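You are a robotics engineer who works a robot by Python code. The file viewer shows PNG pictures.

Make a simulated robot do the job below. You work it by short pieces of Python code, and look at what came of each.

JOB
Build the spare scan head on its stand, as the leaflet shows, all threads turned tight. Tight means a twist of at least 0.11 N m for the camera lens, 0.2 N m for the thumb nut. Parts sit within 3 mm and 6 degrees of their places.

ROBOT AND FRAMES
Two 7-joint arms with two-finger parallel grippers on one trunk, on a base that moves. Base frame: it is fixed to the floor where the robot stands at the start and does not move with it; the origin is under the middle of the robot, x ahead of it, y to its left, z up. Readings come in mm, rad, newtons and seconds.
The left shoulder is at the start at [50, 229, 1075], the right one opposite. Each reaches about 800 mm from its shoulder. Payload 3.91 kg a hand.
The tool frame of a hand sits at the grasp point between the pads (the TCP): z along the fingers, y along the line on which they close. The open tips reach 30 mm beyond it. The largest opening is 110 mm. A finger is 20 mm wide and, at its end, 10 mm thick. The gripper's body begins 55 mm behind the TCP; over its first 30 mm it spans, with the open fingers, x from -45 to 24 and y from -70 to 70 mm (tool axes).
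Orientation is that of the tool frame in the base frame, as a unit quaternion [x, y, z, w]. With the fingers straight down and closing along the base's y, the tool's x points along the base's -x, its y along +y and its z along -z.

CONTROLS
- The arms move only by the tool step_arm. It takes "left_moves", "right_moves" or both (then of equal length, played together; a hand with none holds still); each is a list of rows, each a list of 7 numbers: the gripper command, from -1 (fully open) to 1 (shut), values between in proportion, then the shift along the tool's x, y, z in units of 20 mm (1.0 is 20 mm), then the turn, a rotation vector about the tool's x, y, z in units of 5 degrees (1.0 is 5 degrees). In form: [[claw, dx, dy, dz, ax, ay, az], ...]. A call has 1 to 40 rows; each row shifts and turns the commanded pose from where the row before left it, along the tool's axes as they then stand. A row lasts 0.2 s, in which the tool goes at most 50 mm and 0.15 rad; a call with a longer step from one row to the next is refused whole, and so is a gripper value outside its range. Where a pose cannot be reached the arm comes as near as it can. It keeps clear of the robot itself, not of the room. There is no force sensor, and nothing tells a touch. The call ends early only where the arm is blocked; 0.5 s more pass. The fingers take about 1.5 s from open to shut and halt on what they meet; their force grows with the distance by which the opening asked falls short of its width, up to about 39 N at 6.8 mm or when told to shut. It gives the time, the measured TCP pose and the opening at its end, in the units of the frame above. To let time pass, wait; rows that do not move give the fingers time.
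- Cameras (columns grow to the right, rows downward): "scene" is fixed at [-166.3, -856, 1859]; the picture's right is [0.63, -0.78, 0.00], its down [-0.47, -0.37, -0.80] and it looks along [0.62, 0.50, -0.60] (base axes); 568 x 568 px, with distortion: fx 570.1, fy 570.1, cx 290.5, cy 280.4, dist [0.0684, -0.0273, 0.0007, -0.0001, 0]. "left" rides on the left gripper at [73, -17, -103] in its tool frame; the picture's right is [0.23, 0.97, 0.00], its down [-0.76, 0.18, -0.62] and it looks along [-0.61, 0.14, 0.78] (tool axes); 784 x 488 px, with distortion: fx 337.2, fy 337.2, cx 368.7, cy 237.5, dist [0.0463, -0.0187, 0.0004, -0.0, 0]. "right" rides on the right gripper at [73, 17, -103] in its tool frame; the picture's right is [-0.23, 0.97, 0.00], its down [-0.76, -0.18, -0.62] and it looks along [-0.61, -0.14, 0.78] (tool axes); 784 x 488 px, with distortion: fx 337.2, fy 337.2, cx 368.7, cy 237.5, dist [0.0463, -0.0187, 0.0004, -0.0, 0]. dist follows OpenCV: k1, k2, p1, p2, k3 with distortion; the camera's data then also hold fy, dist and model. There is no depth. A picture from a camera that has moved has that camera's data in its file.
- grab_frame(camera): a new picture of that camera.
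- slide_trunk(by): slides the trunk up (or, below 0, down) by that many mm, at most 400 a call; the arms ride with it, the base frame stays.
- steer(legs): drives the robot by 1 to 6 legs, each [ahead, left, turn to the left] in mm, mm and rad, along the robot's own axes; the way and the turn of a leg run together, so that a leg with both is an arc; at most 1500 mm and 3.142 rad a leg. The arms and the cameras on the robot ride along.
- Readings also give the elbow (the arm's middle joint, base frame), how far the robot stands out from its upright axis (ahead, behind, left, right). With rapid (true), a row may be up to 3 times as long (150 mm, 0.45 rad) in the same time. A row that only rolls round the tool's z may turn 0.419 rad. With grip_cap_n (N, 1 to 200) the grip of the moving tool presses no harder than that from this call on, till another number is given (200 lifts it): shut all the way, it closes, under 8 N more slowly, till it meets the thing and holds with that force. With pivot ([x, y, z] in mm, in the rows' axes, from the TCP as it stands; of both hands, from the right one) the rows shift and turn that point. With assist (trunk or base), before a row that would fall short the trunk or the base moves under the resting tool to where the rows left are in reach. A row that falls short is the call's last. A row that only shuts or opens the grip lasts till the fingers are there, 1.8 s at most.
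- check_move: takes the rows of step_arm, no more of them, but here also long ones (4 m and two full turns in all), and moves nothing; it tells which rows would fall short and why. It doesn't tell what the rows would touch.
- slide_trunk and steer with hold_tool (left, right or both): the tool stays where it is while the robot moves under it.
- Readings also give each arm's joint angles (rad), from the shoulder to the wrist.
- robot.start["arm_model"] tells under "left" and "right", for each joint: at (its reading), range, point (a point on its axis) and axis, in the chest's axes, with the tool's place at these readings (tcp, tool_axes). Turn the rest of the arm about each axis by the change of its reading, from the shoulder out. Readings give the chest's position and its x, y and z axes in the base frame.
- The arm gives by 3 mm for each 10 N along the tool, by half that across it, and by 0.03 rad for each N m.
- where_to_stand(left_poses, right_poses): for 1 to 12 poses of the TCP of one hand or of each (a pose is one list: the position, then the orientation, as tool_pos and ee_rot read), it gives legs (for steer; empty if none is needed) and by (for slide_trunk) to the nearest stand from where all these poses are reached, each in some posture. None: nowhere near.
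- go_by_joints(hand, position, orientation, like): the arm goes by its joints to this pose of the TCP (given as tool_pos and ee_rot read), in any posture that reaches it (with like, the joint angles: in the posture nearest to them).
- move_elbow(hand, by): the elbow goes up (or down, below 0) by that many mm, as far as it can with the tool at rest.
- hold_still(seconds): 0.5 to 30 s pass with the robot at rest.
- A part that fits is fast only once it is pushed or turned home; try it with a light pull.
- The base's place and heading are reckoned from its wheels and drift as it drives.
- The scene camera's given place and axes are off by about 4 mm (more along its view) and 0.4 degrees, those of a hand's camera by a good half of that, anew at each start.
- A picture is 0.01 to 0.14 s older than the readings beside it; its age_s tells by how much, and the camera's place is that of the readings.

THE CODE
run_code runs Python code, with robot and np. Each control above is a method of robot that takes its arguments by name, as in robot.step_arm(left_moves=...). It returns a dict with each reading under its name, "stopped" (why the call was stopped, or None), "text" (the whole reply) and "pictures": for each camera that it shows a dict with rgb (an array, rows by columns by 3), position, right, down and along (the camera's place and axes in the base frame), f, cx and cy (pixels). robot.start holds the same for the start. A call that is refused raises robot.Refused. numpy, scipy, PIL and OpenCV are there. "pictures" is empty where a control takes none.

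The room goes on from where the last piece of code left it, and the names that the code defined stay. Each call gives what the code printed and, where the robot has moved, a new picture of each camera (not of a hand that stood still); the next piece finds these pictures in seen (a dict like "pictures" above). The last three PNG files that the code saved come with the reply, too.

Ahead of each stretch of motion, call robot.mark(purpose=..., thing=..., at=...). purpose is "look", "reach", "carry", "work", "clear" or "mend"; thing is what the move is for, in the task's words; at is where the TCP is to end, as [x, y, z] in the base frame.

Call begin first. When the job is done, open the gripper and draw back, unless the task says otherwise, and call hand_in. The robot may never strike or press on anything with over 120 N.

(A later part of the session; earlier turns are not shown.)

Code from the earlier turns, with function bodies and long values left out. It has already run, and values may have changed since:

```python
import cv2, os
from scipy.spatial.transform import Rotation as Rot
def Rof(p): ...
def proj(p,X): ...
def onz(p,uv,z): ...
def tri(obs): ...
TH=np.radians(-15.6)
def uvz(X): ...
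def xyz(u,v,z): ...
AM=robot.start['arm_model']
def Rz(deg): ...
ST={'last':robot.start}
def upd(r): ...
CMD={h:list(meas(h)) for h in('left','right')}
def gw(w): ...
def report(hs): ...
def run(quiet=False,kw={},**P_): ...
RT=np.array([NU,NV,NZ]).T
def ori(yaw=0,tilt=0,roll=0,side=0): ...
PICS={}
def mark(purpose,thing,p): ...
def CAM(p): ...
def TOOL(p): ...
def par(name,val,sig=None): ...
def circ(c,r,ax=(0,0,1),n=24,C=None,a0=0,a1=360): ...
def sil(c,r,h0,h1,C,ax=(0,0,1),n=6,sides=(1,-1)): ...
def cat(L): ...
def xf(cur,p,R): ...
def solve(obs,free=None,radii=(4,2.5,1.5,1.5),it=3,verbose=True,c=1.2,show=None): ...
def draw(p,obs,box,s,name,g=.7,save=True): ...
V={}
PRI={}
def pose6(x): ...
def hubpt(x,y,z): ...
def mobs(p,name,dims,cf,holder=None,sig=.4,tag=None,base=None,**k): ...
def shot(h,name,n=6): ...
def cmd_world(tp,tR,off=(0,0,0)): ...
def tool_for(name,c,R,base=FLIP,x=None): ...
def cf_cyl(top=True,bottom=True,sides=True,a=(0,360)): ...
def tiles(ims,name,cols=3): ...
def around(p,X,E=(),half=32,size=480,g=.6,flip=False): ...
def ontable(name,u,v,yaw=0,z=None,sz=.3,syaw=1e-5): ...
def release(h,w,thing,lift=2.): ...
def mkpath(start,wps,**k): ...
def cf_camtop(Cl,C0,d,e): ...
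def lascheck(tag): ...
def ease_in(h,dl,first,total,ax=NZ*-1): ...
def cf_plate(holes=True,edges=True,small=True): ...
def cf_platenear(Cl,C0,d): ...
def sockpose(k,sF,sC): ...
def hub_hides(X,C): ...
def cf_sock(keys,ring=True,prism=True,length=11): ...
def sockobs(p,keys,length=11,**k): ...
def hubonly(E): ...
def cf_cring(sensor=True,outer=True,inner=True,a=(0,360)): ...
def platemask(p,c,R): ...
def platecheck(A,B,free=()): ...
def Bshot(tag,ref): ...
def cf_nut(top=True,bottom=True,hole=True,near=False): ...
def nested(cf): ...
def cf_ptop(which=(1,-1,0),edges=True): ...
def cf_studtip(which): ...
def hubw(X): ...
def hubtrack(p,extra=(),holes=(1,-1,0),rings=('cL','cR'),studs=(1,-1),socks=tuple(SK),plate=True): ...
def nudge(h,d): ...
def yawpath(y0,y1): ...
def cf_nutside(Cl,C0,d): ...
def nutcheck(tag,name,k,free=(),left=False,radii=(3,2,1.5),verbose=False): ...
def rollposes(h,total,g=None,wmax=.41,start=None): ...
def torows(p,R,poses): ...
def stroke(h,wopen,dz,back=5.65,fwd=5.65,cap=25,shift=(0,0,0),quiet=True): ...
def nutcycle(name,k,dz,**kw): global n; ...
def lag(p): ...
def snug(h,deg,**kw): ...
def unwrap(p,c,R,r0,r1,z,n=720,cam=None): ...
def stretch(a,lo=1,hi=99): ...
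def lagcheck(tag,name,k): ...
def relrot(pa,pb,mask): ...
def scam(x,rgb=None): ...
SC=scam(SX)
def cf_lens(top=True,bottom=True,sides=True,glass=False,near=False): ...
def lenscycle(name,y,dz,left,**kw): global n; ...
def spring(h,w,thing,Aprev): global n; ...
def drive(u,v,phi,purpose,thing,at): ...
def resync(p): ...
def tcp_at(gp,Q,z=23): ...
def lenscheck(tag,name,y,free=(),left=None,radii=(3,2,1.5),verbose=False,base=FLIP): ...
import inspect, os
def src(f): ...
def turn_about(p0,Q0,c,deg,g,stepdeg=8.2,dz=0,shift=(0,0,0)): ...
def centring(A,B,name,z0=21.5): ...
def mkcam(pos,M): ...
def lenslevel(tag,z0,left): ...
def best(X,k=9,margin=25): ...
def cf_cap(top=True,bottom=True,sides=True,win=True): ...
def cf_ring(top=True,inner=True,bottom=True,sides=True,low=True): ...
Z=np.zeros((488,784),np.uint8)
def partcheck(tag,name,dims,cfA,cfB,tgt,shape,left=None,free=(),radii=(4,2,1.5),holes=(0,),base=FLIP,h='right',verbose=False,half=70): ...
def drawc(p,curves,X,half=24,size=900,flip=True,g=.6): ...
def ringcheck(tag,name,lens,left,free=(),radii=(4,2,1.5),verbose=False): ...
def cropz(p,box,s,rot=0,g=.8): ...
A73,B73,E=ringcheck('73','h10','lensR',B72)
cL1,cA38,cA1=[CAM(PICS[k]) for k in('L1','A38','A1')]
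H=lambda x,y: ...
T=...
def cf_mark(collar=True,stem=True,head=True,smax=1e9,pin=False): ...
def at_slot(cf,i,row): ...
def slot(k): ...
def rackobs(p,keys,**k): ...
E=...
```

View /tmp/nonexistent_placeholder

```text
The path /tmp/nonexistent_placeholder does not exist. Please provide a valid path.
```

```python
tiles([draw(PICS['A38'],E,(560,0,784,360),3,'',save=False),draw(PICS['L1'],E,(440,0,700,270),3,'',save=False)],'t4.png',2)
print(os.getcwd())
for h in('left','right'):
    m=AM[h]
    for k in m: print(h,k,np.round(np.array(m[k],float),3).tolist())
r=ST['last'];print(r['text'])
```

```text
/workdir/runs/start0
left at [2.871, 0.246, -2.416, 1.051, 2.742, -2.01, 0.507]
left range [[-1.152, 2.967], [-0.401, 2.566], [-2.566, 2.566], [0.035, 2.513], [-2.862, 2.862], [-2.007, 2.007], [-3.002, 3.002]]
left point [[50.0, 164.6, 0.0], [50.0, 229.0, 0.0], [74.1, 251.7, 86.9], [145.5, 291.7, 288.9], [218.4, 260.3, 346.5], [379.9, 171.1, 433.5], [380.0, 171.1, 378.5]]
left axis [[0.0, -1.0, 0.0], [-0.964, 0.0, 0.267], [-0.259, -0.244, -0.935], [0.591, 0.726, -0.353], [-0.792, 0.437, -0.427], [-0.484, -0.875, 0.001], [-0.001, 0.001, 1.0]]
left slides [0.0, 0.0, 0.0, 0.0, 0.0, 0.0, 0.0]
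left tcp [380.1, 170.9, 243.5]
left tool_axes [[-1.0, -0.002, -0.001], [-0.002, 1.0, -0.001], [0.001, -0.001, -1.0]]
right at [2.807, 0.335, -2.017, 1.234, 2.647, -2.01, 0.874]
right range [[-1.152, 2.967], [-0.401, 2.566], [-2.566, 2.566], [0.035, 2.513], [-2.862, 2.862], [-2.007, 2.007], [-3.002, 3.002]]
right point [[50.0, -164.6, 0.0], [50.0, -229.0, 0.0], [78.8, -259.6, 83.0], [156.2, -313.9, 279.3], [214.3, -259.0, 336.1], [332.4, -117.1, 422.9], [332.4, -117.1, 367.9]]
right axis [[0.0, -1.0, 0.0], [0.945, 0.0, -0.328], [0.31, -0.329, 0.892], [-0.806, 0.408, 0.43], [0.579, 0.696, 0.426], [0.769, -0.64, -0.0], [-0.0, 0.0, -1.0]]
right slides [0.0, 0.0, 0.0, 0.0, 0.0, 0.0, 0.0]
right tcp [332.4, -117.0, 232.9]
right tool_axes [[-1.0, -0.003, 0.0], [-0.003, 1.0, 0.0], [-0.0, 0.0, -1.0]]
t: 320.6
left_tool_pos: [763.8, 178.0, 1150.2]
left_ee_rot: [0.559, 0.773, -0.173, 0.244]
left_width: 110.1
left_joint angles: [2.477, 1.265, -1.894, 1.726, 2.354, -1.607, -0.689]
left_elbow: [485.1, 377.3, 1160.9]
right_tool_pos: [793.6, -92.1, 1080.3]
right_ee_rot: [-0.682, 0.731, -0.001, 0.0]
right_width: 43.9
right_joint angles: [2.136, 0.136, -1.648, 1.456, 2.124, -1.639, -0.127]
right_elbow: [718.8, -382.2, 1242.5]
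right joints allow a turn about the tool's z of: [3.491, -2.967]
trunk travel left (down, up): [-295.0, 208.0]
robot x, y, heading: [390.1, -150.0, 0.06]
stands out: [463.0, 295.0, 582.0, 308.0]
chest position: [393.2, -149.4, 1073.2]
chest axes: [[0.9983, 0.059, -0.0002], [-0.059, 0.9983, 0.0], [0.0002, 0.0, 1.0]]
at 321 s; pictures: t4.png
```

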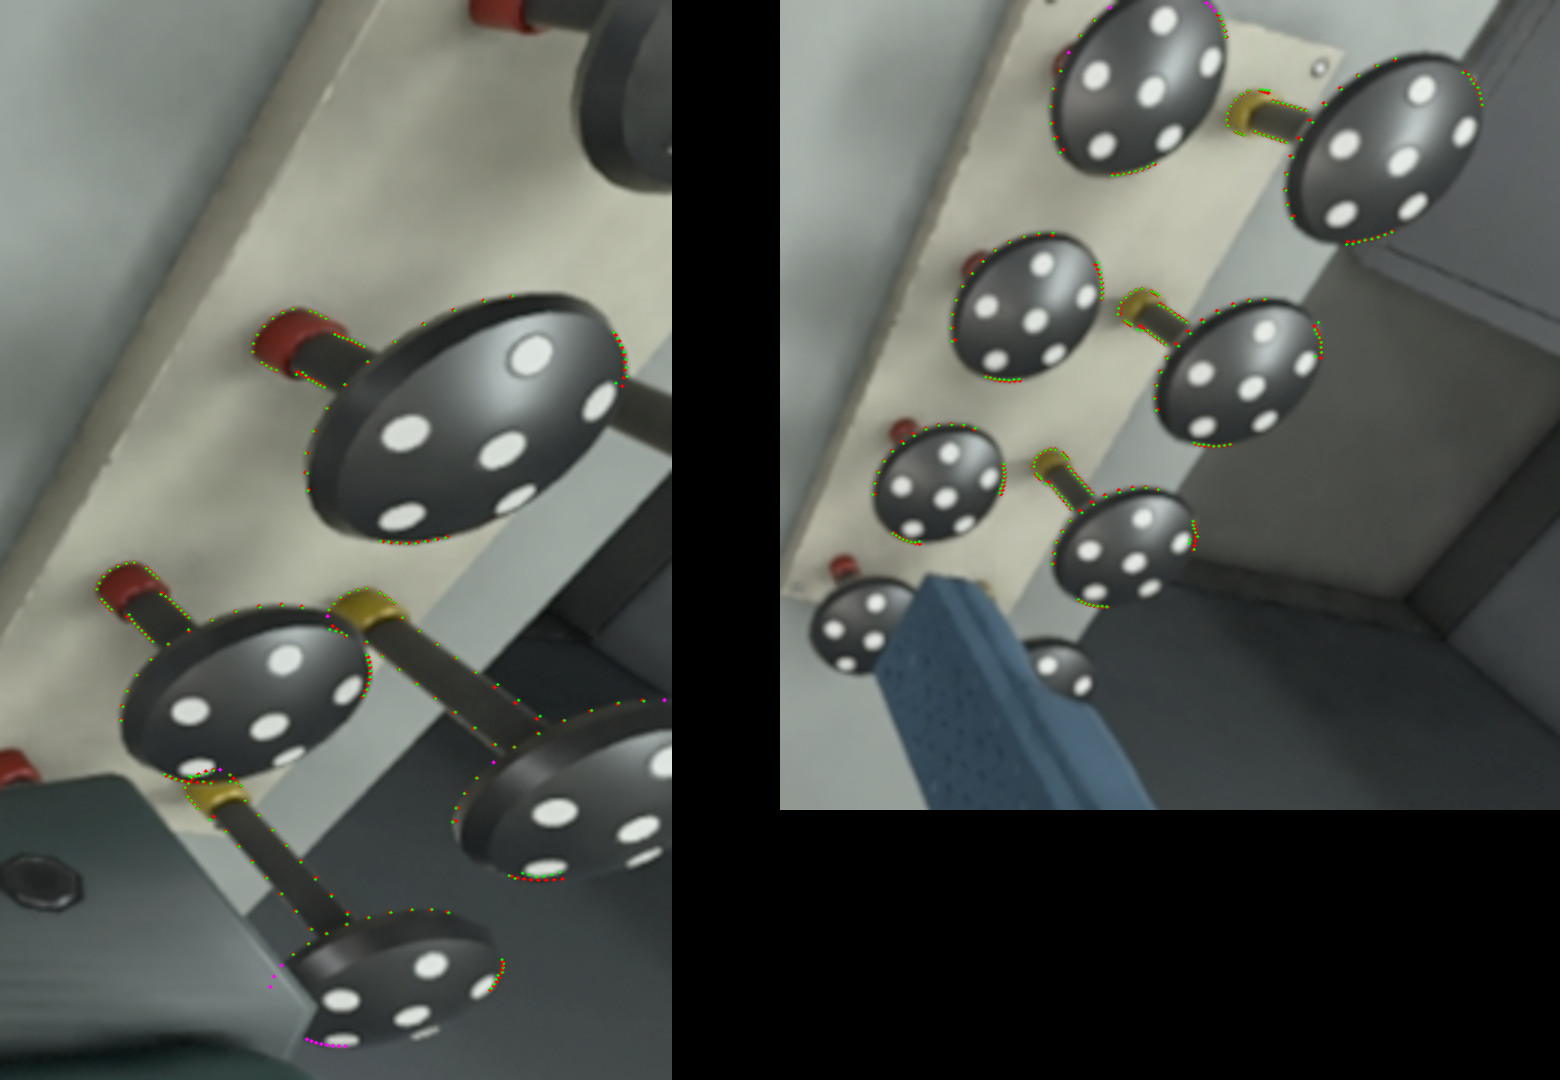

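```python
fr=[robot.grab_frame(camera='scene')['pictures']['scene'] for _ in range(10)]
Sx=dict(fr[0]);Sx['rgb']=np.mean([f['rgb'] for f in fr],0)
print(type(SC),list(SC.keys()) if isinstance(SC,dict) else None)
tp,tR=TOOL(A73)
def scene_zoom(S,X,curves,half=50,size=1000):
    uv0=proj(SC,X)[0].round().astype(int)-half;s=size/(2*half)
    im=cv2.resize((255*(S['rgb'][uv0[1]:uv0[1]+2*half,uv0[0]:uv0[0]+2*half]/255.)**.6).astype(np.uint8),(size,size),interpolation=cv2.INTER_CUBIC)
    cols=[(255,0,0),(0,255,0),(0,160,255),(255,255,0),(255,0,255)]
    for k,cu in enumerate(curves):
        for q in proj(SC,cu): cv2.circle(im,tuple(((q-uv0+.5)*s).round().astype(int).tolist()),2,cols[k%5],-1)
    return im
def boxedges(c,R,lo,hi,n=8):
    P=[]
    for ax in range(3):
        o=[i for i in range(3) if i!=ax]
        for a in(lo,hi):
            for b in(lo,hi):
                for t in np.linspace(0,1,n):
                    x=np.zeros(3);x[ax]=lo[ax]+t*(hi[ax]-lo[ax]);x[o[0]]=a[o[0]];x[o[1]]=b[o[1]];P.append(x)
    return np.array(P)@R.T+c
cc=CAM(A73)
cur=[np.array([cc['position']]),boxedges(tp,tR,(-45,-70,-85),(24,70,-55)),boxedges(cc['position'],Rof(cc),(-22,-22,-25),(22,22,0)),np.array([tp+tR[:,2]*z for z in range(-190,31,10)])]
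tiles([scene_zoom(Sx,tp+[0,0,90],[],size=800),scene_zoom(Sx,tp+[0,0,90],cur,size=800)],'t.png',2)
```

```text
<class 'dict'> ['position', 'right', 'down', 'along', 'f', 'cx', 'cy', 'fy', 'dist', 'model', 'age_s', 'rgb']
at 321 s; pictures: t.png
```

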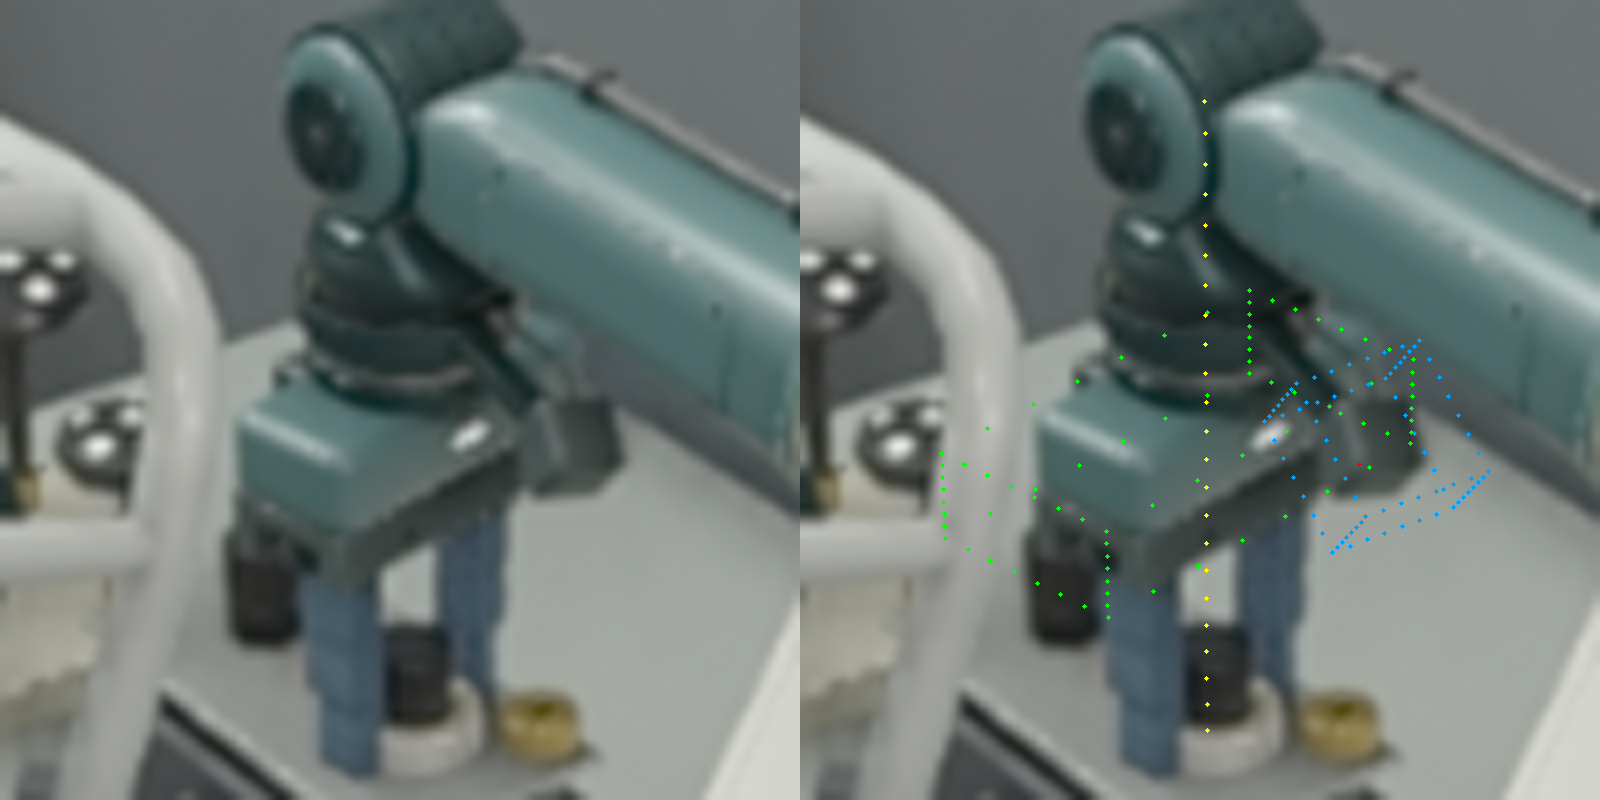

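```python
def rodr(a,t):
    K=np.array([[0,-a[2],a[1]],[a[2],0,-a[0]],[-a[1],a[0],0]]);return np.eye(3)+np.sin(t)*K+(1-np.cos(t))*K@K
KM={h:dict(ax=[np.array(a)/np.linalg.norm(a) for a in AM[h]['axis']],pt=np.array(AM[h]['point'],float),at=np.array(AM[h]['at']),tcp=np.array(AM[h]['tcp'],float),T=Rot.from_matrix(np.array(AM[h]['tool_axes']).T).as_matrix(),rng=np.array(AM[h]['range'])) for h in AM}
def fkq(h,q):
    m=KM[h];Rm=np.eye(3);t=np.zeros(3);P=np.zeros((7,3));A=np.zeros((7,3))
    for i in range(7):
        a=m['ax'][i];p=m['pt'][i];P[i]=Rm@p+t;A[i]=Rm@a;Ri=rodr(a,q[i]-m['at'][i]);t=Rm@(p-Ri@p)+t;Rm=Rm@Ri
    return Rm@m['tcp']+t,Rm@m['T'],P,A
def ikq(h,p,R,q0,it=40,k=.25):
    """damped IK; the spare freedom keeps the joints off their limits"""
    q=np.array(q0,float);lo,hi=KM[h]['rng'].T
    for i in range(it):
        c,Rc,P,A=fkq(h,q);e=np.r_[(p-c)/300,cv2.Rodrigues(R@Rc.T)[0].ravel()]
        ne=np.linalg.norm(e)
        if ne>.4: e*=.4/ne
        J=np.vstack([np.cross(A,c-P).T/300,A.T]);Ji=J.T@np.linalg.inv(J@J.T+1e-4*np.eye(6))
        gr=-(np.exp(-(hi-q)/.25)-np.exp(-(q-lo)/.25))
        dn=(np.eye(7)-Ji@J)@gr*k*(i<it-5);dn*=min(1,.15/(np.linalg.norm(dn)+1e-9))
        q=np.clip(q+Ji@e+dn,lo,hi)
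        if ne<1e-4 and np.linalg.norm(dn)<2e-3: break
    c,Rc,P,A=fkq(h,q);err=np.linalg.norm(p-c)+200*np.linalg.norm(cv2.Rodrigues(R@Rc.T)[0])
    return q,err,np.minimum(hi-q,q-lo),P
def tochest(st,p,R): M=Rz(st[3]);return M.T@(p-np.array(st[:3],float)),M.T@R
ZG=22.
def pickpose(k,al,g,head=0):
    R=RT.T@ori(head,al);return slot(k)+[0,0,g]-R[:,2]*ZG,R
def sockworld(k):
    c,R=sockpose(k,V['sF'],V['sC']);hc,hR=pose6(V['hub']);return hc+hR@c,hR@R
def placepose(k,al,g,psi=0,out=0):
    c,S=sockworld(k);a=S[:,2];nn=np.cos(np.radians(psi))*S[:,1]+np.sin(np.radians(psi))*S[:,0];al=np.radians(al)
    z=-a*np.cos(al)-nn*np.sin(al);x=-a*np.sin(al)+nn*np.cos(al);return c+a*(g+out)-z*ZG,np.array([x,np.cross(z,x),z]).T
ql=np.array(ST['last']['left_joint angles'])
def follow(h,st,poses,q0,steps=6):
    q=np.array(q0);out=[];p0,R0=fkq(h,q)[:2]
    for p,R in poses:
        p1,R1_=tochest(st,p,R);dv=cv2.Rodrigues(R1_@R0.T)[0].ravel()
        for t in np.linspace(0,1,steps+1)[1:]: q,err,mg,P=ikq(h,p0+(p1-p0)*t,cv2.Rodrigues(dv*t)[0]@R0,q,it=8 if t<1 else 40)
        out.append((q,err,mg,Rz(st[3])@P[3]+st[:3]));p0,R0=p1,R1_
    return out
YAWK={'F':0,'FL':45,'L':90,'NL':135,'N':-180,'NR':-135,'R':-90,'FR':-45}
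def evalstand(st,verbose=True):
    mid=(np.array([760,380,1160.]),RT.T@ori(0,10));qm=follow('left',st,[mid],ql)[0][0];res={}
    for k,al,g in(('Y1',75,35),('Y2',57,35),('Y4',57,35),('S1',57,27),('S4',57,27)):
        res[k]=follow('left',st,[pickpose(k,al,g)],qm)[-1]
    for k,al,g in(('FR',75,35),('NR',57,35),('FL',57,35),('NL',57,35),('R',57,27),('F',57,27),('N',57,27),('L',57,27)):
        p,R=placepose(k,al,g,out=25);res[k]=follow('left',st,[((mid[0]+p)/2+[0,0,40],RT.T@ori(YAWK[k]/2,0)),(p,R)],qm,steps=5)[-1]
    if verbose:
        for k,(q,err,mg,el) in res.items(): print('%3s err %.1f margin %.2f j%d'%(k,err,mg.min(),mg.argmin()+1),q,'elbow',el.round())
    return res
import time;t0=time.time()
evalstand(np.array([390,80,1172,0.]));print(time.time()-t0)
```

```text
Y1 err 40.5 margin 0.00 j2 [ 1.97  2.57 -2.34  2.01  2.64 -0.39 -1.78] elbow [ 213.  490. 1061.]
 Y2 err 0.0 margin 0.39 j3 [ 1.64  2.08 -2.18  2.04  0.93 -0.12  0.37] elbow [ 305.  588. 1152.]
 Y4 err 0.0 margin 0.82 j3 [ 1.25  1.47 -1.74  1.6   0.6  -0.15  0.99] elbow [ 487.  616. 1153.]
 S1 err 0.0 margin 0.12 j4 [ 1.64  2.43 -2.37  2.39  0.24 -0.17  0.76] elbow [ 216.  522. 1143.]
 S4 err 0.0 margin 0.70 j4 [ 1.21  1.4  -1.72  1.82  0.16 -0.42  1.45] elbow [ 508.  611. 1143.]
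 FR err 0.0 margin 0.11 j2 [ 1.67 -0.29 -1.82  0.61  1.88 -1.75  0.11] elbow [ 730.  201. 1195.]
 NR err 0.0 margin 0.06 j2 [ 1.97 -0.34 -1.84  1.8   1.7  -1.66 -0.29] elbow [ 706.  187. 1277.]
 FL err 0.0 margin 0.34 j6 [ 1.63  0.69 -1.77  1.1   2.22 -1.66  1.19] elbow [ 691.  491. 1183.]
 NL err 102.1 margin 0.00 j4 [ 1.96  1.79 -2.06  2.51  1.36 -1.04  3.  ] elbow [ 398.  616. 1144.]
  R err 0.0 margin 0.64 j2 [ 1.9   0.24 -1.67  1.69  1.91 -1.31 -0.13] elbow [ 730.  363. 1269.]
  F err 0.0 margin 0.61 j6 [ 1.97  0.46 -1.81  1.67  1.72 -1.4   1.19] elbow [ 706.  430. 1278.]
  N err 0.0 margin 0.42 j4 [ 1.98  0.57 -1.7   2.1   2.13 -1.5  -1.66] elbow [ 690.  460. 1278.]
  L err 0.0 margin 0.32 j7 [ 2.21  0.78 -2.04  2.    1.88 -1.58  2.68] elbow [ 634.  513. 1303.]
0.7101011276245117
at 321 s; pictures: none, as the robot has not moved
```

```python
r=ST['last'];cz=uvz(r['chest position']);a=np.array(r['chest axes']);phi=np.degrees(np.arctan2(a[0][1],a[0][0])-TH);print(cz,phi)
qr=np.array(r['right_joint angles'])
for z in(1072,1160,1250):
    st=np.array([cz[0],cz[1],z,phi]);print('--- trunk',z)
    evalstand(st)
    for yaw,tilt in((100,0),(60,0)):
        o=follow('right',st,[(np.array([760,-60,1130.]),RT.T@ori(yaw)),(V['ring1'][:3]+[0,0,32],RT.T@ori(yaw,tilt)),(hubpt(0,40,95),RT.T@ori(102))],qr)
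        for nm,(q,err,mg,el) in zip(('ring1','lensL'),o[1:]): print(nm,yaw,'err %.1f margin %.2f j%d'%(err,mg.min(),mg.argmin()+1),q,el.round())
```

```text
[ 418.89  -38.16 1073.2 ] 18.982273263289727
--- trunk 1072
 Y1 err 0.0 margin 0.26 j3 [ 2.25  2.09 -2.3   1.75  2.4  -0.57 -1.25] elbow [206. 424. 973.]
 Y2 err 0.0 margin 0.74 j5 [ 1.58  1.62 -1.77  1.65  2.12 -0.47 -0.68] elbow [ 295.  490. 1068.]
 Y4 err 0.0 margin 0.88 j5 [ 1.37  1.04 -1.45  1.08  1.98 -0.55 -0.57] elbow [ 471.  493. 1040.]
 S1 err 0.0 margin 0.38 j4 [ 1.63  1.99 -1.85  2.14  1.78 -0.42 -0.41] elbow [ 195.  434. 1061.]
 S4 err 0.0 margin 0.91 j3 [ 1.48  1.09 -1.65  1.45  1.47 -0.41  0.09] elbow [ 457.  498. 1055.]
 FR err 0.0 margin 0.00 j2 [ 1.9  -0.4  -1.84  0.62  2.04 -1.86 -0.12] elbow [ 687.  150. 1157.]
 NR err 0.0 margin 0.25 j2 [ 2.35 -0.15 -1.67  2.07  1.87 -1.54 -0.57] elbow [ 618.  203. 1284.]
 FL err 375.2 margin 0.00 j2 [ 1.6  -0.4  -1.77  0.03  1.86 -2.01  0.03] elbow [ 700.  153. 1077.]
 NL err 0.0 margin 0.20 j7 [ 1.97  1.51 -1.68  2.27  1.96 -1.22  2.8 ] elbow [ 327.  498. 1085.]
  R err 0.0 margin 0.53 j6 [ 2.08  0.2  -1.57  1.58  2.17 -1.48 -0.49] elbow [ 633.  321. 1222.]
  F err 0.0 margin 0.52 j6 [ 2.12  0.31 -1.77  1.41  1.95 -1.49  0.74] elbow [ 611.  351. 1227.]
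  N err 0.0 margin 0.29 j6 [ 2.23  0.54 -1.72  1.88  2.35 -1.71 -2.14] elbow [ 552.  402. 1239.]
  L err 0.0 margin 0.32 j6 [ 2.33  0.6  -2.01  1.65  2.   -1.68  2.16] elbow [ 529.  411. 1248.]
ring1 100 err 102.8 margin 0.00 j4 [ 1.81  0.95 -1.87  2.51  1.54 -1.4   0.32] [ 800. -405. 1113.]
lensL 100 err 0.0 margin 0.22 j2 [ 2.2  -0.18 -1.68  0.95  2.2  -1.75 -0.3 ] [ 748.  -87. 1247.]
ring1 60 err 102.9 margin 0.00 j4 [ 1.81  0.95 -1.87  2.51  1.54 -1.4   1.02] [ 800. -405. 1113.]
lensL 60 err 0.0 margin 0.22 j2 [ 2.2  -0.18 -1.68  0.95  2.2  -1.75 -0.3 ] [ 748.  -87. 1247.]
--- trunk 1160
 Y1 err 0.0 margin 0.00 j3 [ 2.61  2.3  -2.56  1.59  2.2  -0.7  -1.35] elbow [232. 392. 981.]
 Y2 err 0.0 margin 0.24 j5 [ 1.03  1.53 -1.49  1.55  2.62 -0.29 -1.22] elbow [ 320.  496. 1144.]
 Y4 err 0.0 margin 0.82 j5 [ 1.11  0.94 -1.25  0.96  2.05 -0.48 -0.79] elbow [ 483.  480. 1077.]
 S1 err 0.0 margin 0.45 j3 [ 1.56  1.87 -2.11  2.02  2.15 -0.12 -0.89] elbow [ 224.  456. 1151.]
 S4 err 0.0 margin 0.90 j3 [ 1.3   1.02 -1.67  1.34  1.45 -0.22  0.05] elbow [ 472.  491. 1109.]
 FR err 0.0 margin 0.04 j2 [ 1.71 -0.36 -1.81  0.73  1.87 -1.74 -0.05] elbow [ 699.  166. 1196.]
 NR err 0.0 margin 0.15 j2 [ 2.08 -0.26 -1.81  2.11  1.61 -1.56 -0.38] elbow [ 669.  187. 1299.]
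 FL err 5.9 margin 0.02 j6 [ 1.58  0.14 -1.78  0.29  2.12 -1.99  0.68] elbow [ 677.  317. 1160.]
 NL err 0.0 margin 0.21 j4 [ 1.67  1.54 -1.71  2.3   1.76 -1.    2.74] elbow [ 320.  497. 1160.]
  R err 0.0 margin 0.62 j2 [ 1.92  0.22 -1.64  1.71  2.   -1.34 -0.43] elbow [ 649.  334. 1265.]
  F err 0.0 margin 0.63 j6 [ 1.95  0.36 -1.77  1.54  1.77 -1.38  0.84] elbow [ 625.  370. 1267.]
  N err 0.0 margin 0.44 j6 [ 2.05  0.57 -1.76  2.02  2.15 -1.57 -2.07] elbow [ 573.  416. 1282.]
  L err 0.0 margin 0.43 j6 [ 2.13  0.66 -1.98  1.79  1.83 -1.58  2.27] elbow [ 544.  432. 1289.]
ring1 100 err 54.0 margin 0.00 j4 [ 1.38  0.92 -1.93  2.51  1.07 -1.42  0.33] [ 804. -397. 1116.]
lensL 100 err 0.0 margin 0.28 j2 [ 2.03 -0.12 -1.68  1.18  2.06 -1.6  -0.17] [ 782.  -96. 1294.]
ring1 60 err 54.1 margin 0.00 j4 [ 1.39  0.92 -1.93  2.51  1.07 -1.42  1.03] [ 804. -397. 1116.]
lensL 60 err 0.0 margin 0.28 j2 [ 2.03 -0.12 -1.68  1.18  2.06 -1.6  -0.17] [ 782.  -96. 1294.]
--- trunk 1250
 Y1 err 14.4 margin 0.00 j3 [ 2.87  2.54 -2.57  1.34  1.99 -0.91 -1.53] elbow [ 284.  351. 1004.]
 Y2 err 0.0 margin 0.65 j5 [ 0.05  1.19 -0.39  1.36  2.21 -0.4  -1.16] elbow [ 323.  472. 1129.]
 Y4 err 0.0 margin 0.62 j4 [ 0.88  0.73 -0.92  0.65  2.07 -0.54 -1.15] elbow [ 512.  443. 1107.]
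 S1 err 0.0 margin 0.63 j3 [ 1.02  1.6  -1.94  1.82  1.36  0.31 -0.06] elbow [ 295.  490. 1239.]
 S4 err 0.0 margin 0.57 j3 [ 1.29  0.86 -1.99  1.13  1.05  0.09  0.6 ] elbow [ 514.  472. 1183.]
 FR err 0.0 margin 0.03 j2 [ 1.49 -0.37 -1.76  0.68  1.63 -1.67 -0.05] elbow [ 699.  162. 1222.]
 NR err 0.0 margin 0.12 j2 [ 1.69 -0.29 -1.97  2.05  1.28 -1.69 -0.31] elbow [ 701.  190. 1276.]
 FL err 120.3 margin 0.00 j4 [ 1.4  -0.11 -1.72  0.03  1.96 -1.97  0.39] elbow [ 694.  241. 1195.]
 NL err 0.0 margin 0.27 j4 [ 1.33  1.48 -1.71  2.24  1.56 -0.75  2.7 ] elbow [ 335.  500. 1236.]
  R err 0.0 margin 0.62 j2 [ 1.72  0.22 -1.7   1.76  1.78 -1.25 -0.38] elbow [ 663.  339. 1294.]
  F err 0.0 margin 0.71 j6 [ 1.74  0.37 -1.77  1.6   1.56 -1.3   0.91] elbow [ 637.  379. 1297.]
  N err 0.0 margin 0.44 j4 [ 1.82  0.57 -1.81  2.08  1.9  -1.47 -2.02] elbow [ 593.  423. 1313.]
  L err 0.0 margin 0.51 j6 [ 1.88  0.69 -1.94  1.84  1.61 -1.5   2.36] elbow [ 561.  446. 1321.]
ring1 100 err 0.0 margin 0.11 j4 [ 1.02  0.9  -1.9   2.41  0.76 -1.36  0.24] [ 780. -401. 1137.]
lensL 100 err 0.0 margin 0.31 j2 [ 1.83 -0.09 -1.69  1.29  1.86 -1.51 -0.09] [ 806.  -96. 1326.]
ring1 60 err 0.0 margin 0.11 j4 [ 1.02  0.9  -1.9   2.41  0.76 -1.36  0.94] [ 780. -401. 1136.]
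lensL 60 err 0.0 margin 0.31 j2 [ 1.83 -0.09 -1.69  1.29  1.86 -1.5  -0.09] [ 806.  -96. 1326.]
at 321 s; pictures: none, as the robot has not moved
```

```python
OPT={'Y1':[('Y1',75,35,h) for h in(10,30)],'Y2':[('Y2',57,35,0)],'Y4':[('Y4',57,35,0)],'S1':[('S1',57,27,10)],'S4':[('S4',57,27,0)],
 'FR':[('FR',75,35,s) for s in(0,-25)],'NR':[('NR',57,35,s) for s in(0,25)],'FL':[('FL',57,35,s) for s in(15,30)],'NL':[('NL',57,35,s) for s in(0,-25)],'N':[('N',57,27,0)],'F':[('F',57,27,0)]}
def score(st):
    mid=(np.array([760,380,1160.]),RT.T@ori(0,10));qm=follow('left',st,[mid],ql,steps=3)[0][0];res={}
    for k,ops in OPT.items():
        b=(-9,None)
        for o in ops:
            if k[0] in'YS': q,err,mg,el=follow('left',st,[pickpose(*o)],qm,steps=3)[-1]
            else:
                p,R=placepose(*o,out=25);q,err,mg,el=follow('left',st,[((mid[0]+p)/2+[0,0,40],RT.T@ori(YAWK[k]/2,0)),(p,R)],qm,steps=2)[-1]
            mg=mg.copy();mg[3]=min(2.513-q[3],q[3]-.3);s=mg.min()-err/100
            if s>b[0]: b=(s,o[-1],mg.argmin()+1)
        res[k]=b
    o=follow('right',st,[(np.array([760,-60,1130.]),RT.T@ori(100)),(V['ring1'][:3]+[0,0,32],RT.T@ori(100)),(hubpt(0,40,95),RT.T@ori(102))],qr,steps=3)
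    for nm,(q,err,mg,el) in zip(('ring1','lensL'),o[1:]): res[nm]=(mg.min()-err/100,0,mg.argmin()+1)
    return res
t0=time.time();ALL={}
for u in(350,400):
  for v in(-20,40,100):
    for ph in(-8,6,20):
      for z in(1100,1180):
        ALL[(u,v,z,ph)]=score(np.array([u,v,z,ph],float))
print(time.time()-t0)
for st,res in sorted(ALL.items(),key=lambda x:-min(b[0] for b in x[1].values()))[:12]: print(st,' '.join('%s %.2f(%s,j%d)'%(k,*b) for k,b in res.items()))
```

```text
25.408161163330078
(400, 40, 1180, 6) Y1 0.37(10,j3) Y2 0.39(0,j3) Y4 0.31(0,j3) S1 0.15(10,j3) S4 0.84(0,j4) FR 0.11(0,j2) NR 0.08(0,j2) FL 0.59(30,j6) NL 0.17(-25,j7) N 0.41(0,j4) F 0.63(0,j6) ring1 0.05(0,j4) lensL 0.27(0,j2)
(400, -20, 1180, 6) Y1 0.06(10,j2) Y2 0.24(0,j3) Y4 0.61(0,j5) S1 0.25(10,j3) S4 0.82(0,j3) FR 0.32(0,j2) NR 0.23(0,j2) FL 0.47(30,j6) NL 0.36(-25,j4) N 0.35(0,j4) F 0.62(0,j6) ring1 0.12(0,j4) lensL 0.04(0,j2)
(350, 100, 1180, -8) Y1 0.23(30,j4) Y2 0.33(0,j3) Y4 0.74(0,j3) S1 0.05(10,j4) S4 0.72(0,j4) FR 0.07(0,j4) NR 0.16(0,j2) FL 0.61(30,j5) NL 0.01(-25,j7) N 0.46(0,j4) F 0.59(0,j6) ring1 0.38(0,j4) lensL 0.10(0,j2)
(400, -20, 1100, 6) Y1 0.13(10,j2) Y2 0.57(0,j3) Y4 0.77(0,j5) S1 0.20(10,j4) S4 0.81(0,j3) FR 0.26(0,j6) NR 0.31(0,j2) FL 0.38(30,j6) NL 0.22(-25,j7) N 0.33(0,j6) F 0.52(0,j6) ring1 0.03(0,j4) lensL -0.21(0,j2)
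(400, 100, 1180, -8) Y1 0.24(10,j3) Y2 0.22(0,j2) Y4 0.47(0,j3) S1 0.02(10,j4) S4 0.56(0,j4) FR 0.32(0,j2) NR 0.10(0,j2) FL 0.61(15,j6) NL -0.25(-25,j4) N 0.29(0,j4) F 0.59(0,j6) ring1 0.21(0,j4) lensL 0.17(0,j2)
(400, 40, 1100, 6) Y1 0.16(30,j4) Y2 0.52(0,j4) Y4 0.82(0,j3) S1 0.01(10,j4) S4 0.73(0,j4) FR 0.08(0,j2) NR 0.14(0,j2) FL 0.49(30,j6) NL 0.03(-25,j7) N 0.38(0,j6) F 0.54(0,j6) ring1 -0.28(0,j4) lensL 0.23(0,j2)
(350, -20, 1180, 6) Y1 0.59(10,j3) Y2 0.14(0,j3) Y4 0.63(0,j4) S1 0.21(10,j3) S4 0.78(0,j3) FR 0.13(-25,j2) NR 0.29(0,j2) FL 0.35(30,j6) NL 0.37(-25,j7) N 0.43(0,j6) F 0.62(0,j6) ring1 0.27(0,j4) lensL -0.29(0,j2)
(350, 40, 1100, 6) Y1 0.25(10,j2) Y2 0.61(0,j4) Y4 0.86(0,j3) S1 0.07(10,j4) S4 0.84(0,j3) FR -0.31(0,j2) NR 0.17(0,j2) FL 0.39(30,j6) NL 0.04(-25,j7) N 0.36(0,j6) F 0.52(0,j6) ring1 0.12(0,j4) lensL 0.16(0,j2)
(350, -20, 1100, 6) Y1 0.27(10,j2) Y2 0.63(0,j3) Y4 0.77(0,j4) S1 0.26(10,j4) S4 0.84(0,j3) FR 0.11(-25,j2) NR 0.35(0,j2) FL 0.26(30,j6) NL 0.22(-25,j7) N 0.32(0,j6) F 0.52(0,j6) ring1 0.19(0,j4) lensL -0.70(0,j2)
(400, 100, 1100, -8) Y1 0.00(30,j4) Y2 0.18(0,j2) Y4 0.66(0,j4) S1 -0.73(10,j4) S4 0.43(0,j4) FR 0.24(0,j6) NR 0.14(0,j2) FL 0.56(30,j5) NL -0.32(-25,j4) N 0.40(0,j6) F 0.50(0,j6) ring1 0.12(0,j4) lensL 0.14(0,j2)
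(400, 40, 1180, -8) Y1 0.15(10,j3) Y2 0.21(0,j2) Y4 0.36(0,j3) S1 -0.75(10,j2) S4 0.63(0,j3) FR 0.39(0,j6) NR 0.24(0,j2) FL 0.55(30,j5) NL 0.10(-25,j4) N 0.20(0,j4) F 0.56(0,j6) ring1 0.23(0,j4) lensL -0.33(0,j2)
(400, -20, 1180, 20) Y1 0.67(10,j3) Y2 0.49(0,j5) Y4 0.58(0,j4) S1 0.40(10,j4) S4 0.84(0,j3) FR -0.83(-25,j2) NR 0.09(0,j2) FL 0.29(30,j4) NL 0.38(-25,j7) N 0.47(0,j6) F 0.65(0,j6) ring1 -0.32(0,j4) lensL 0.38(0,j2)
at 321 s; pictures: none, as the robot has not moved
```

```python
OPT={'Y1':[('Y1',72,30,h) for h in(10,25,40)],'Y2':[('Y2',57,30,0)],'Y4':[('Y4',57,30,0)],'S1':[('S1',57,27,h) for h in(10,25)],
 'FR':[('FR',72,30,s) for s in(0,-15,15)],'NR':[('NR',57,30,s) for s in(0,25,-15)],'FL':[('FL',57,30,s) for s in(30,)],'NL':[('NL',57,30,s) for s in(-25,-40)],'N':[('N',57,27,0)],'L':[('L',57,27,0)]}
def ringtool(c,yaw,tilt): R=RT.T@ori(yaw,tilt);return c+[0,0,7]-R[:,2]*26,R
def score(st):
    mid=(np.array([760,380,1160.]),RT.T@ori(0,10));qm=follow('left',st,[mid],ql,steps=3)[0][0];res={}
    for k,ops in OPT.items():
        b=(-9,None)
        for o in ops:
            if k[0] in'YS': q,err,mg,el=follow('left',st,[pickpose(*o)],qm,steps=3)[-1]
            else:
                p,R=placepose(*o,out=25);q,err,mg,el=follow('left',st,[((mid[0]+p)/2+[0,0,40],RT.T@ori(YAWK[k]/2,0)),(p,R)],qm,steps=2)[-1]
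            mg=mg.copy();mg[3]=min(2.513-q[3],q[3]-.3);s=mg.min()-err/100
            if s>b[0]: b=(s,o[-1],mg.argmin()+1)
        res[k]=b
    for tl in(0,15):
        o=follow('right',st,[(np.array([760,-60,1130.]),RT.T@ori(130)),ringtool(V['ring1'][:3],170,tl),ringtool(hubpt(0,40,62),105,tl)],qr,steps=3)
        for nm,(q,err,mg,el) in zip(('ring1_%d'%tl,'lensL_%d'%tl),o[1:]): res[nm]=(mg.min()-err/100,0,mg.argmin()+1)
    return res
t0=time.time();ALL={}
for u in(370,400):
  for v in(-25,5,35):
    for ph in(1,8):
      for z in(1120,1170):
        ALL[(u,v,z,ph)]=score(np.array([u,v,z,ph],float))
print(time.time()-t0)
for st,res in sorted(ALL.items(),key=lambda x:-min(b[0] for k,b in x[1].items() if not k.endswith('_0')))[:12]: print(st,' '.join('%s %.2f(%s,j%d)'%(k,*b) for k,b in res.items()))
```

```text
17.127673149108887
(400, -25, 1120, 8) Y1 0.30(40,j3) Y2 0.51(0,j3) Y4 0.71(0,j5) S1 0.25(10,j4) FR 0.23(0,j6) NR 0.29(0,j2) FL 0.39(30,j6) NL 0.30(-40,j7) N 0.36(0,j6) L 0.31(0,j6) ring1_0 0.02(0,j4) lensL_0 0.03(0,j2) ring1_15 0.18(0,j4) lensL_15 0.25(0,j2)
(370, 5, 1170, 1) Y1 0.51(10,j3) Y2 0.32(0,j3) Y4 0.69(0,j5) S1 0.23(10,j2) FR 0.26(0,j6) NR 0.30(-15,j4) FL 0.51(30,j6) NL 0.36(-40,j7) N 0.41(0,j4) L 0.35(0,j6) ring1_0 0.23(0,j4) lensL_0 -0.20(0,j2) ring1_15 0.41(0,j4) lensL_15 0.18(0,j2)
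(400, -25, 1170, 8) Y1 0.16(10,j2) Y2 0.24(0,j3) Y4 0.64(0,j5) S1 0.29(10,j3) FR 0.24(0,j2) NR 0.25(0,j2) FL 0.45(30,j6) NL 0.42(-40,j7) N 0.39(0,j4) L 0.37(0,j6) ring1_0 0.08(0,j4) lensL_0 0.06(0,j2) ring1_15 0.24(0,j4) lensL_15 0.27(0,j2)
(370, 5, 1120, 1) Y1 0.25(40,j4) Y2 0.53(0,j3) Y4 0.80(0,j5) S1 0.17(10,j4) FR 0.23(-15,j2) NR 0.32(0,j2) FL 0.45(30,j6) NL 0.23(-40,j7) N 0.36(0,j6) L 0.29(0,j6) ring1_0 0.17(0,j4) lensL_0 -0.55(0,j2) ring1_15 0.36(0,j4) lensL_15 0.15(0,j2)
(370, 35, 1170, 1) Y1 0.45(10,j3) Y2 0.40(0,j3) Y4 0.22(0,j3) S1 0.17(10,j4) FR 0.15(0,j2) NR 0.24(-15,j2) FL 0.56(30,j6) NL 0.28(-40,j7) N 0.44(0,j4) L 0.38(0,j6) ring1_0 0.19(0,j4) lensL_0 0.10(0,j2) ring1_15 0.39(0,j4) lensL_15 0.29(0,j2)
(400, 5, 1170, 8) Y1 0.49(10,j3) Y2 0.31(0,j3) Y4 0.81(0,j5) S1 0.24(10,j3) FR 0.14(0,j2) NR 0.20(-15,j2) FL 0.51(30,j6) NL 0.35(-40,j7) N 0.41(0,j4) L 0.40(0,j6) ring1_0 0.04(0,j4) lensL_0 0.18(0,j2) ring1_15 0.21(0,j4) lensL_15 0.38(0,j2)
(370, -25, 1170, 8) Y1 0.61(10,j3) Y2 0.20(0,j3) Y4 0.68(0,j4) S1 0.27(10,j3) FR 0.13(-15,j2) NR 0.28(-15,j4) FL 0.38(30,j6) NL 0.42(-40,j7) N 0.43(0,j6) L 0.39(0,j6) ring1_0 0.17(0,j4) lensL_0 0.03(0,j2) ring1_15 0.34(0,j4) lensL_15 0.25(0,j2)
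(400, 5, 1120, 8) Y1 0.23(40,j4) Y2 0.56(0,j3) Y4 0.90(0,j3) S1 0.15(10,j4) FR 0.13(0,j2) NR 0.25(-15,j2) FL 0.45(30,j6) NL 0.23(-40,j7) N 0.39(0,j6) L 0.34(0,j6) ring1_0 -0.14(0,j4) lensL_0 0.16(0,j2) ring1_15 0.15(0,j4) lensL_15 0.35(0,j2)
(400, 5, 1170, 1) Y1 0.20(40,j3) Y2 0.34(0,j3) Y4 0.76(0,j5) S1 0.12(10,j2) FR 0.31(0,j6) NR 0.25(-15,j4) FL 0.56(30,j6) NL 0.38(-40,j7) N 0.30(0,j4) L 0.33(0,j6) ring1_0 0.13(0,j4) lensL_0 0.02(0,j2) ring1_15 0.31(0,j4) lensL_15 0.22(0,j2)
(400, 35, 1170, 1) Y1 0.26(40,j4) Y2 0.38(0,j3) Y4 0.14(0,j3) S1 0.12(10,j2) FR 0.26(0,j2) NR 0.19(-15,j2) FL 0.59(30,j5) NL 0.30(-40,j7) N 0.33(0,j4) L 0.37(0,j6) ring1_0 0.10(0,j4) lensL_0 0.14(0,j2) ring1_15 0.28(0,j4) lensL_15 0.32(0,j2)
(370, -25, 1120, 8) Y1 0.36(40,j4) Y2 0.56(0,j3) Y4 0.74(0,j5) S1 0.28(10,j4) FR 0.12(-15,j2) NR 0.32(0,j2) FL 0.33(30,j6) NL 0.31(-40,j7) N 0.35(0,j6) L 0.33(0,j6) ring1_0 0.11(0,j4) lensL_0 -0.22(0,j2) ring1_15 0.29(0,j4) lensL_15 0.21(0,j2)
(400, 5, 1120, 1) Y1 0.22(40,j4) Y2 0.42(0,j2) Y4 0.79(0,j3) S1 0.11(10,j2) FR 0.27(-15,j6) NR 0.29(0,j2) FL 0.50(30,j6) NL 0.25(-40,j7) N 0.37(0,j6) L 0.27(0,j6) ring1_0 0.07(0,j4) lensL_0 -0.13(0,j2) ring1_15 0.25(0,j4) lensL_15 0.19(0,j2)
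at 321 s; pictures: none, as the robot has not moved
```

```python
p0,Q0=CMD['right']
mark('clear','ring light',p0+[0,0,92])
run(right=[(p0,Q0,gw(58))],quiet=True)
z0=ST['last']['chest position'][2]
r=upd(robot.slide_trunk(by=92));print(r['stopped'],r['chest position'][2]-z0)
for h in CMD: CMD[h][0]=CMD[h][0]+[0,0,r['chest position'][2]-z0]
report(('left','right'))
drive(375,5,3,'reach','ring light',xyz(776,58,1172))
```

```text
None 92.29999999999995
left t 322.9 uvz [ 687.8  375.7 1241.1] err [ 0.41 -0.89 -0.61] rot err deg [-0.01 -0.01  0.07] w 110.1 q [2.471, 1.267, -1.892, 1.726, 2.353, -1.606, -0.691] elbow [ 367.02  492.34 1249.5 ] chest z 1165.8
right t 322.9 uvz [ 789.66  125.06 1173.1 ] err [ 1.07 -0.37 -1.21] rot err deg [0.08 0.08 0.37] w 58.2 q [2.149, 0.134, -1.662, 1.456, 2.138, -1.632, -0.134] elbow [ 792.71 -177.05 1334.  ] chest z 1165.8
leg [-31.888058917894533, 51.66529018034352, -0.2799114857512855]
left t 324.3 uvz [ 753.   328.5 1241.7] err [ 1.15 -0.85 -0.01] rot err deg [ 0.12 -0.09  0.1 ] w 110.1 q [2.473, 1.265, -1.892, 1.724, 2.353, -1.607, -0.689] elbow [ 474.5   529.82 1246.4 ] chest z 1165.4
right t 324.3 uvz [ 780.08   58.22 1173.9 ] err [ 1.27 -1.68 -0.41] rot err deg [ 0.07 -0.09  0.28] w 58.2 q [2.15, 0.136, -1.66, 1.454, 2.138, -1.632, -0.134] elbow [ 700.2  -231.32 1334.5 ] chest z 1165.4
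base [ 378.02    5.98 1165.4 ] 2.7505311750404555
at 324 s; pictures: scene, right, left
```

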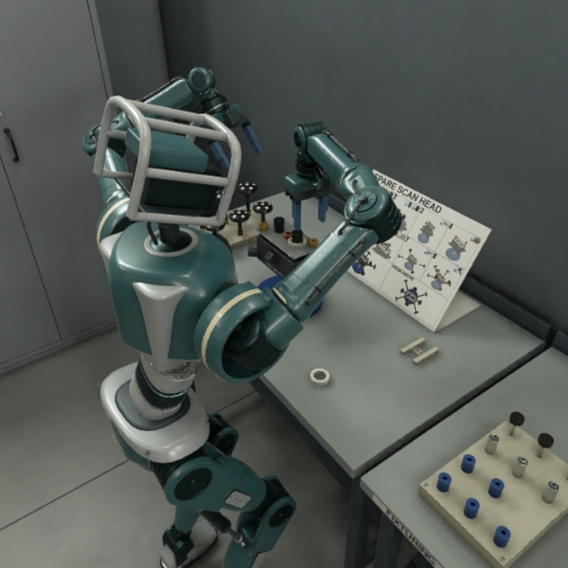

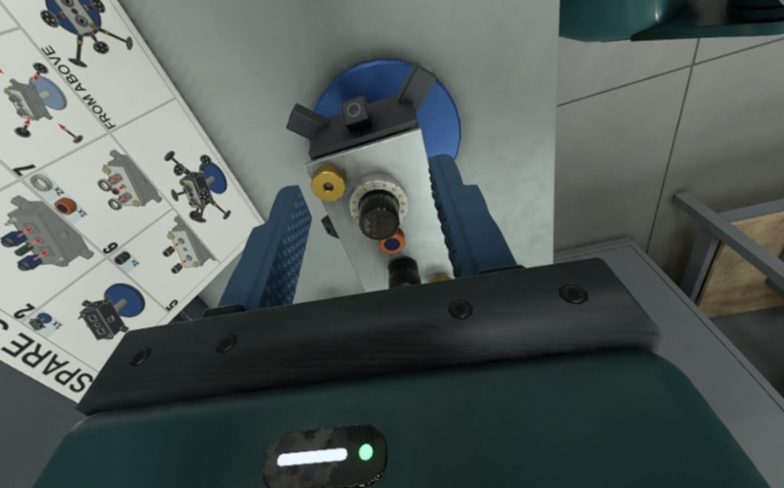

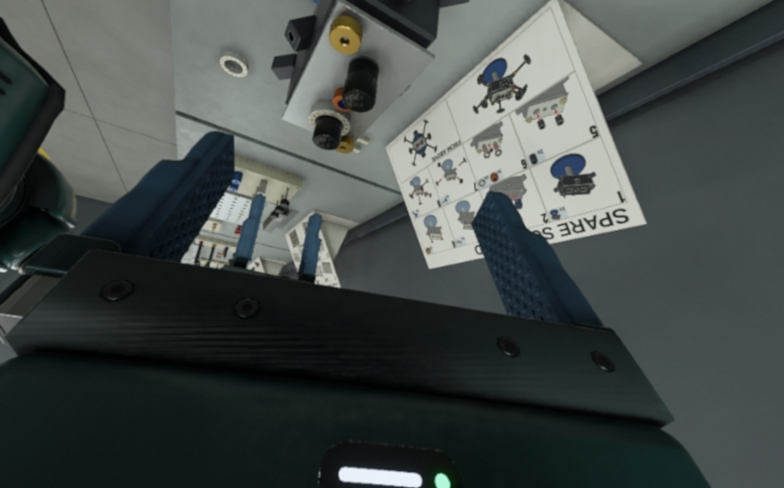

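```python
A74=shot('right','A74');B74=shot('left','B74');n=75
print(A74['stand'],V['st3'])
E=hubtrack(A74,(),studs=(),rings=(),holes=())+hubtrack(B74,(),studs=(),rings=(),holes=())
E+=[mobs(p,'ring1',['ringd'],cf_ring(),occ=Z) for p in(B74,)]
solve(E,free=['st3','d_A74','d_B74'],radii=(6,4,2,1.5))
tiles([draw(A74,E,(260,40,480,300),3,'',save=False),draw(B74,E,(200,0,480,180),3,'',save=False)],'t.png',2)
L0p=robot.start['pictures']['left']
print('cabinet foot',[uvz(onz(L0p,H(*q),0)).round() for q in((1040,415),(1200,250),(1375,75))])
```

```text
3 [-0.25 -0.69 -0.01]
d_A74 [ 0.02 -0.    0.48 -0.02 -0.07 -0.  ] +- [0.4  0.39 0.24 0.06 0.06 0.06]
d_B74 [-0.03  0.01  0.15  0.08 -0.   -0.  ] +- [0.4  0.39 0.26 0.03 0.05 0.06]
st3 [-1.5   0.75  0.11] +- [0.39 0.4  0.06]
A74/plate n14 0.76; A74/sock n79 0.37; A74/sring n25 0.19; B74/plate n23 0.32; B74/sock n49 0.18; B74/sring n16 0.29; B74/ring1 n58 0.48
cabinet foot [array([ 716., 1343.,    0.]), array([ 253., 1332.,    0.]), array([-108., 1333.,    0.])]
at 324 s; pictures: t.png
```

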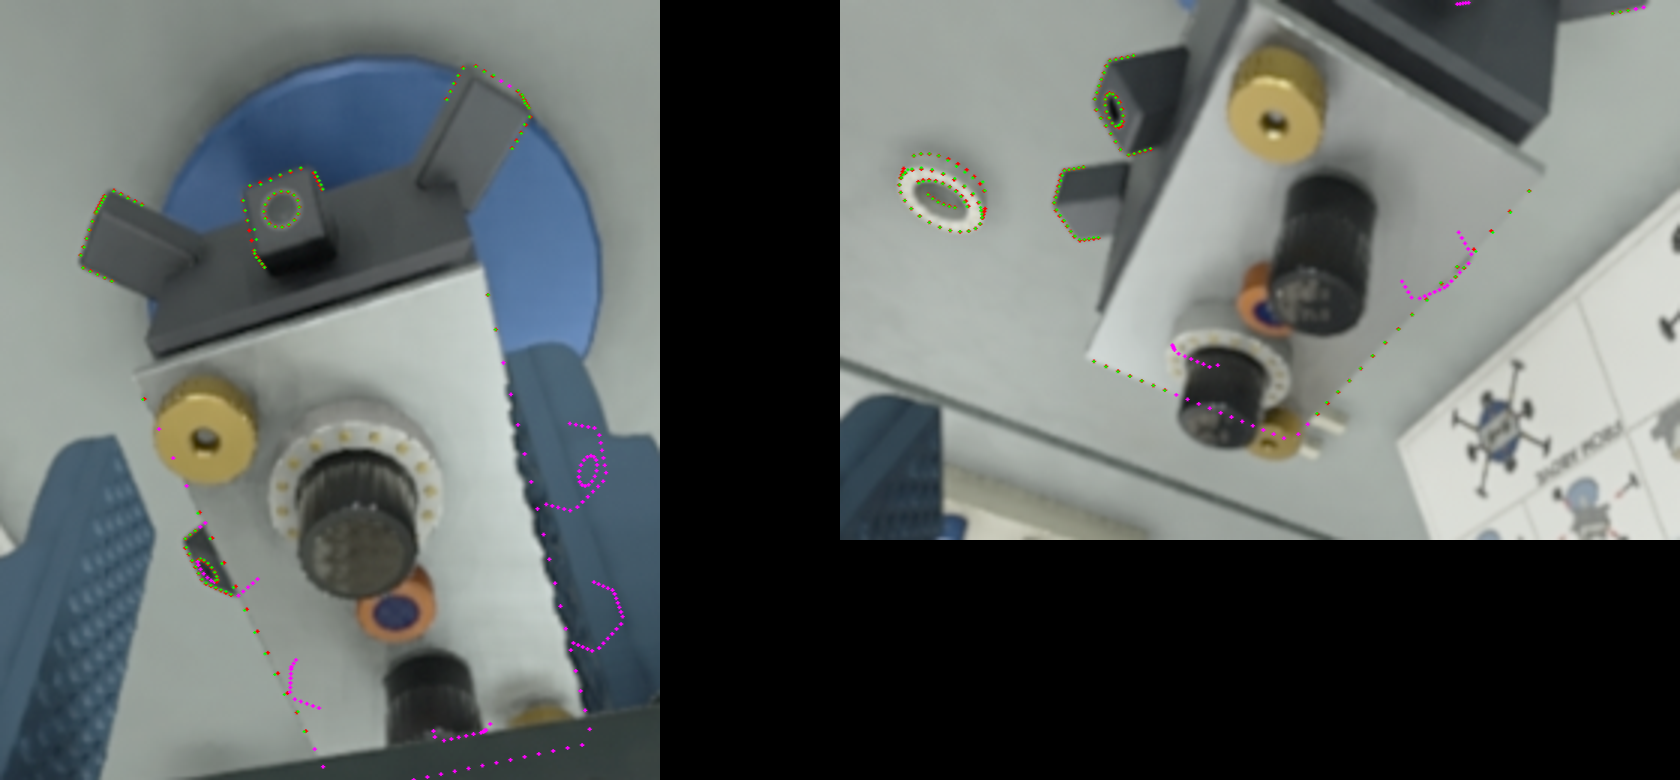

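```python
def W(pr,g=None,v=None,off=(0,0,0)):
    p,R=cmd_world(pr[0],pr[1],off);return (p,R,g)+((v,) if v else ())
def TT(u,v,z,yaw,tilt,side=0): return (np.array([u,v,z],float),RT.T@ori(yaw,tilt,0,side))
def back(pr,d): return (pr[0]-pr[1][:,2]*d,pr[1])
def up(pr,d): return (pr[0]+[0,0,d],pr[1])
def chk(h,wps): 
    rows=torows(*CMD[h],[w[:3] for w in wps]);return robot.check_move(**{h+'_moves':rows})['text']
def ringtool(c,yaw,tilt): R=RT.T@ori(yaw,tilt);return c+[0,0,8.3]-R[:,2]*26-R[:,0]*3,R
g0=gw(34)
rp=ringtool(V['ring1'][:3],165,15)
print('ring',chk('right',[W(x,0) for x in(TT(735,-90,1100,130,8),up(rp,100),rp,up(rp,100),TT(745,-20,1140,125,15),ringtool(hubpt(0,40,75),105,15),ringtool(hubpt(0,40,19),105,15))]))
lead=[TT(640,480,1130,-20,50),TT(560,570,1010,10,70)]
PL={'FR':('Y1',72,30,10,0),'FL':('Y2',57,30,0,30),'NR':('Y3',57,30,0,0),'NL':('Y4',57,30,0,-40),'R':('S1',57,27,10,0),'F':('S2',57,27,5,0),'N':('S3',57,27,0,0),'L':('S4',57,27,0,0)}
for k,(s,al,g,hd,psi) in PL.items():
    pk=pickpose(s,al,g,hd);pl=placepose(k,al,g,psi);pre=placepose(k,al,g,psi,out=30)
    dv=cv2.Rodrigues(pre[1]@pk[1].T)[0].ravel()
    mid=((pk[0]+pre[0])/2*[1,1,0]+[0,0,1160],RT.T@ori(YAWK[k]/2,15))
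    seq=lead[:1]+([lead[1]] if s[1]=='1' else [up(back(pk,80),90)])+[back(pk,55),pk,up(pk,130),mid,up(pre,70),pre,pl,back(pl,60)]
    print(k,s,chk('left',[W(x,0) for x in seq]))
```

```text
ring every row is in reach
FR Y1 left hand would fall short: row 2, 3, 7, 8, 9, 10 (row 2: joint 2, 5 at its end (1 is at the shoulder); short by 56.0 mm and 0.209 rad; no clear posture reaches the last pose from here; it does with the base 0.0 mm ahead and -100.0 to the left; it does with the tool turned by [-0.244, 0.052, 0.052] rad about the base axes; with assist the robot looks for a place from which the rows are in reach)
FL Y2 every row is in reach
NR Y3 every row is in reach
NL Y4 every row is in reach
R S1 left hand would fall short: row 2, 3, 7, 8, 9, 10 (row 2: joint 2, 5 at its end (1 is at the shoulder); short by 56.0 mm and 0.209 rad; the last pose is in reach with the trunk moved by -250.0 mm; with assist the robot looks for a place from which the rows are in reach)
F S2 every row is in reach
N S3 every row is in reach
L S4 every row is in reach
at 324 s; pictures: scene
```

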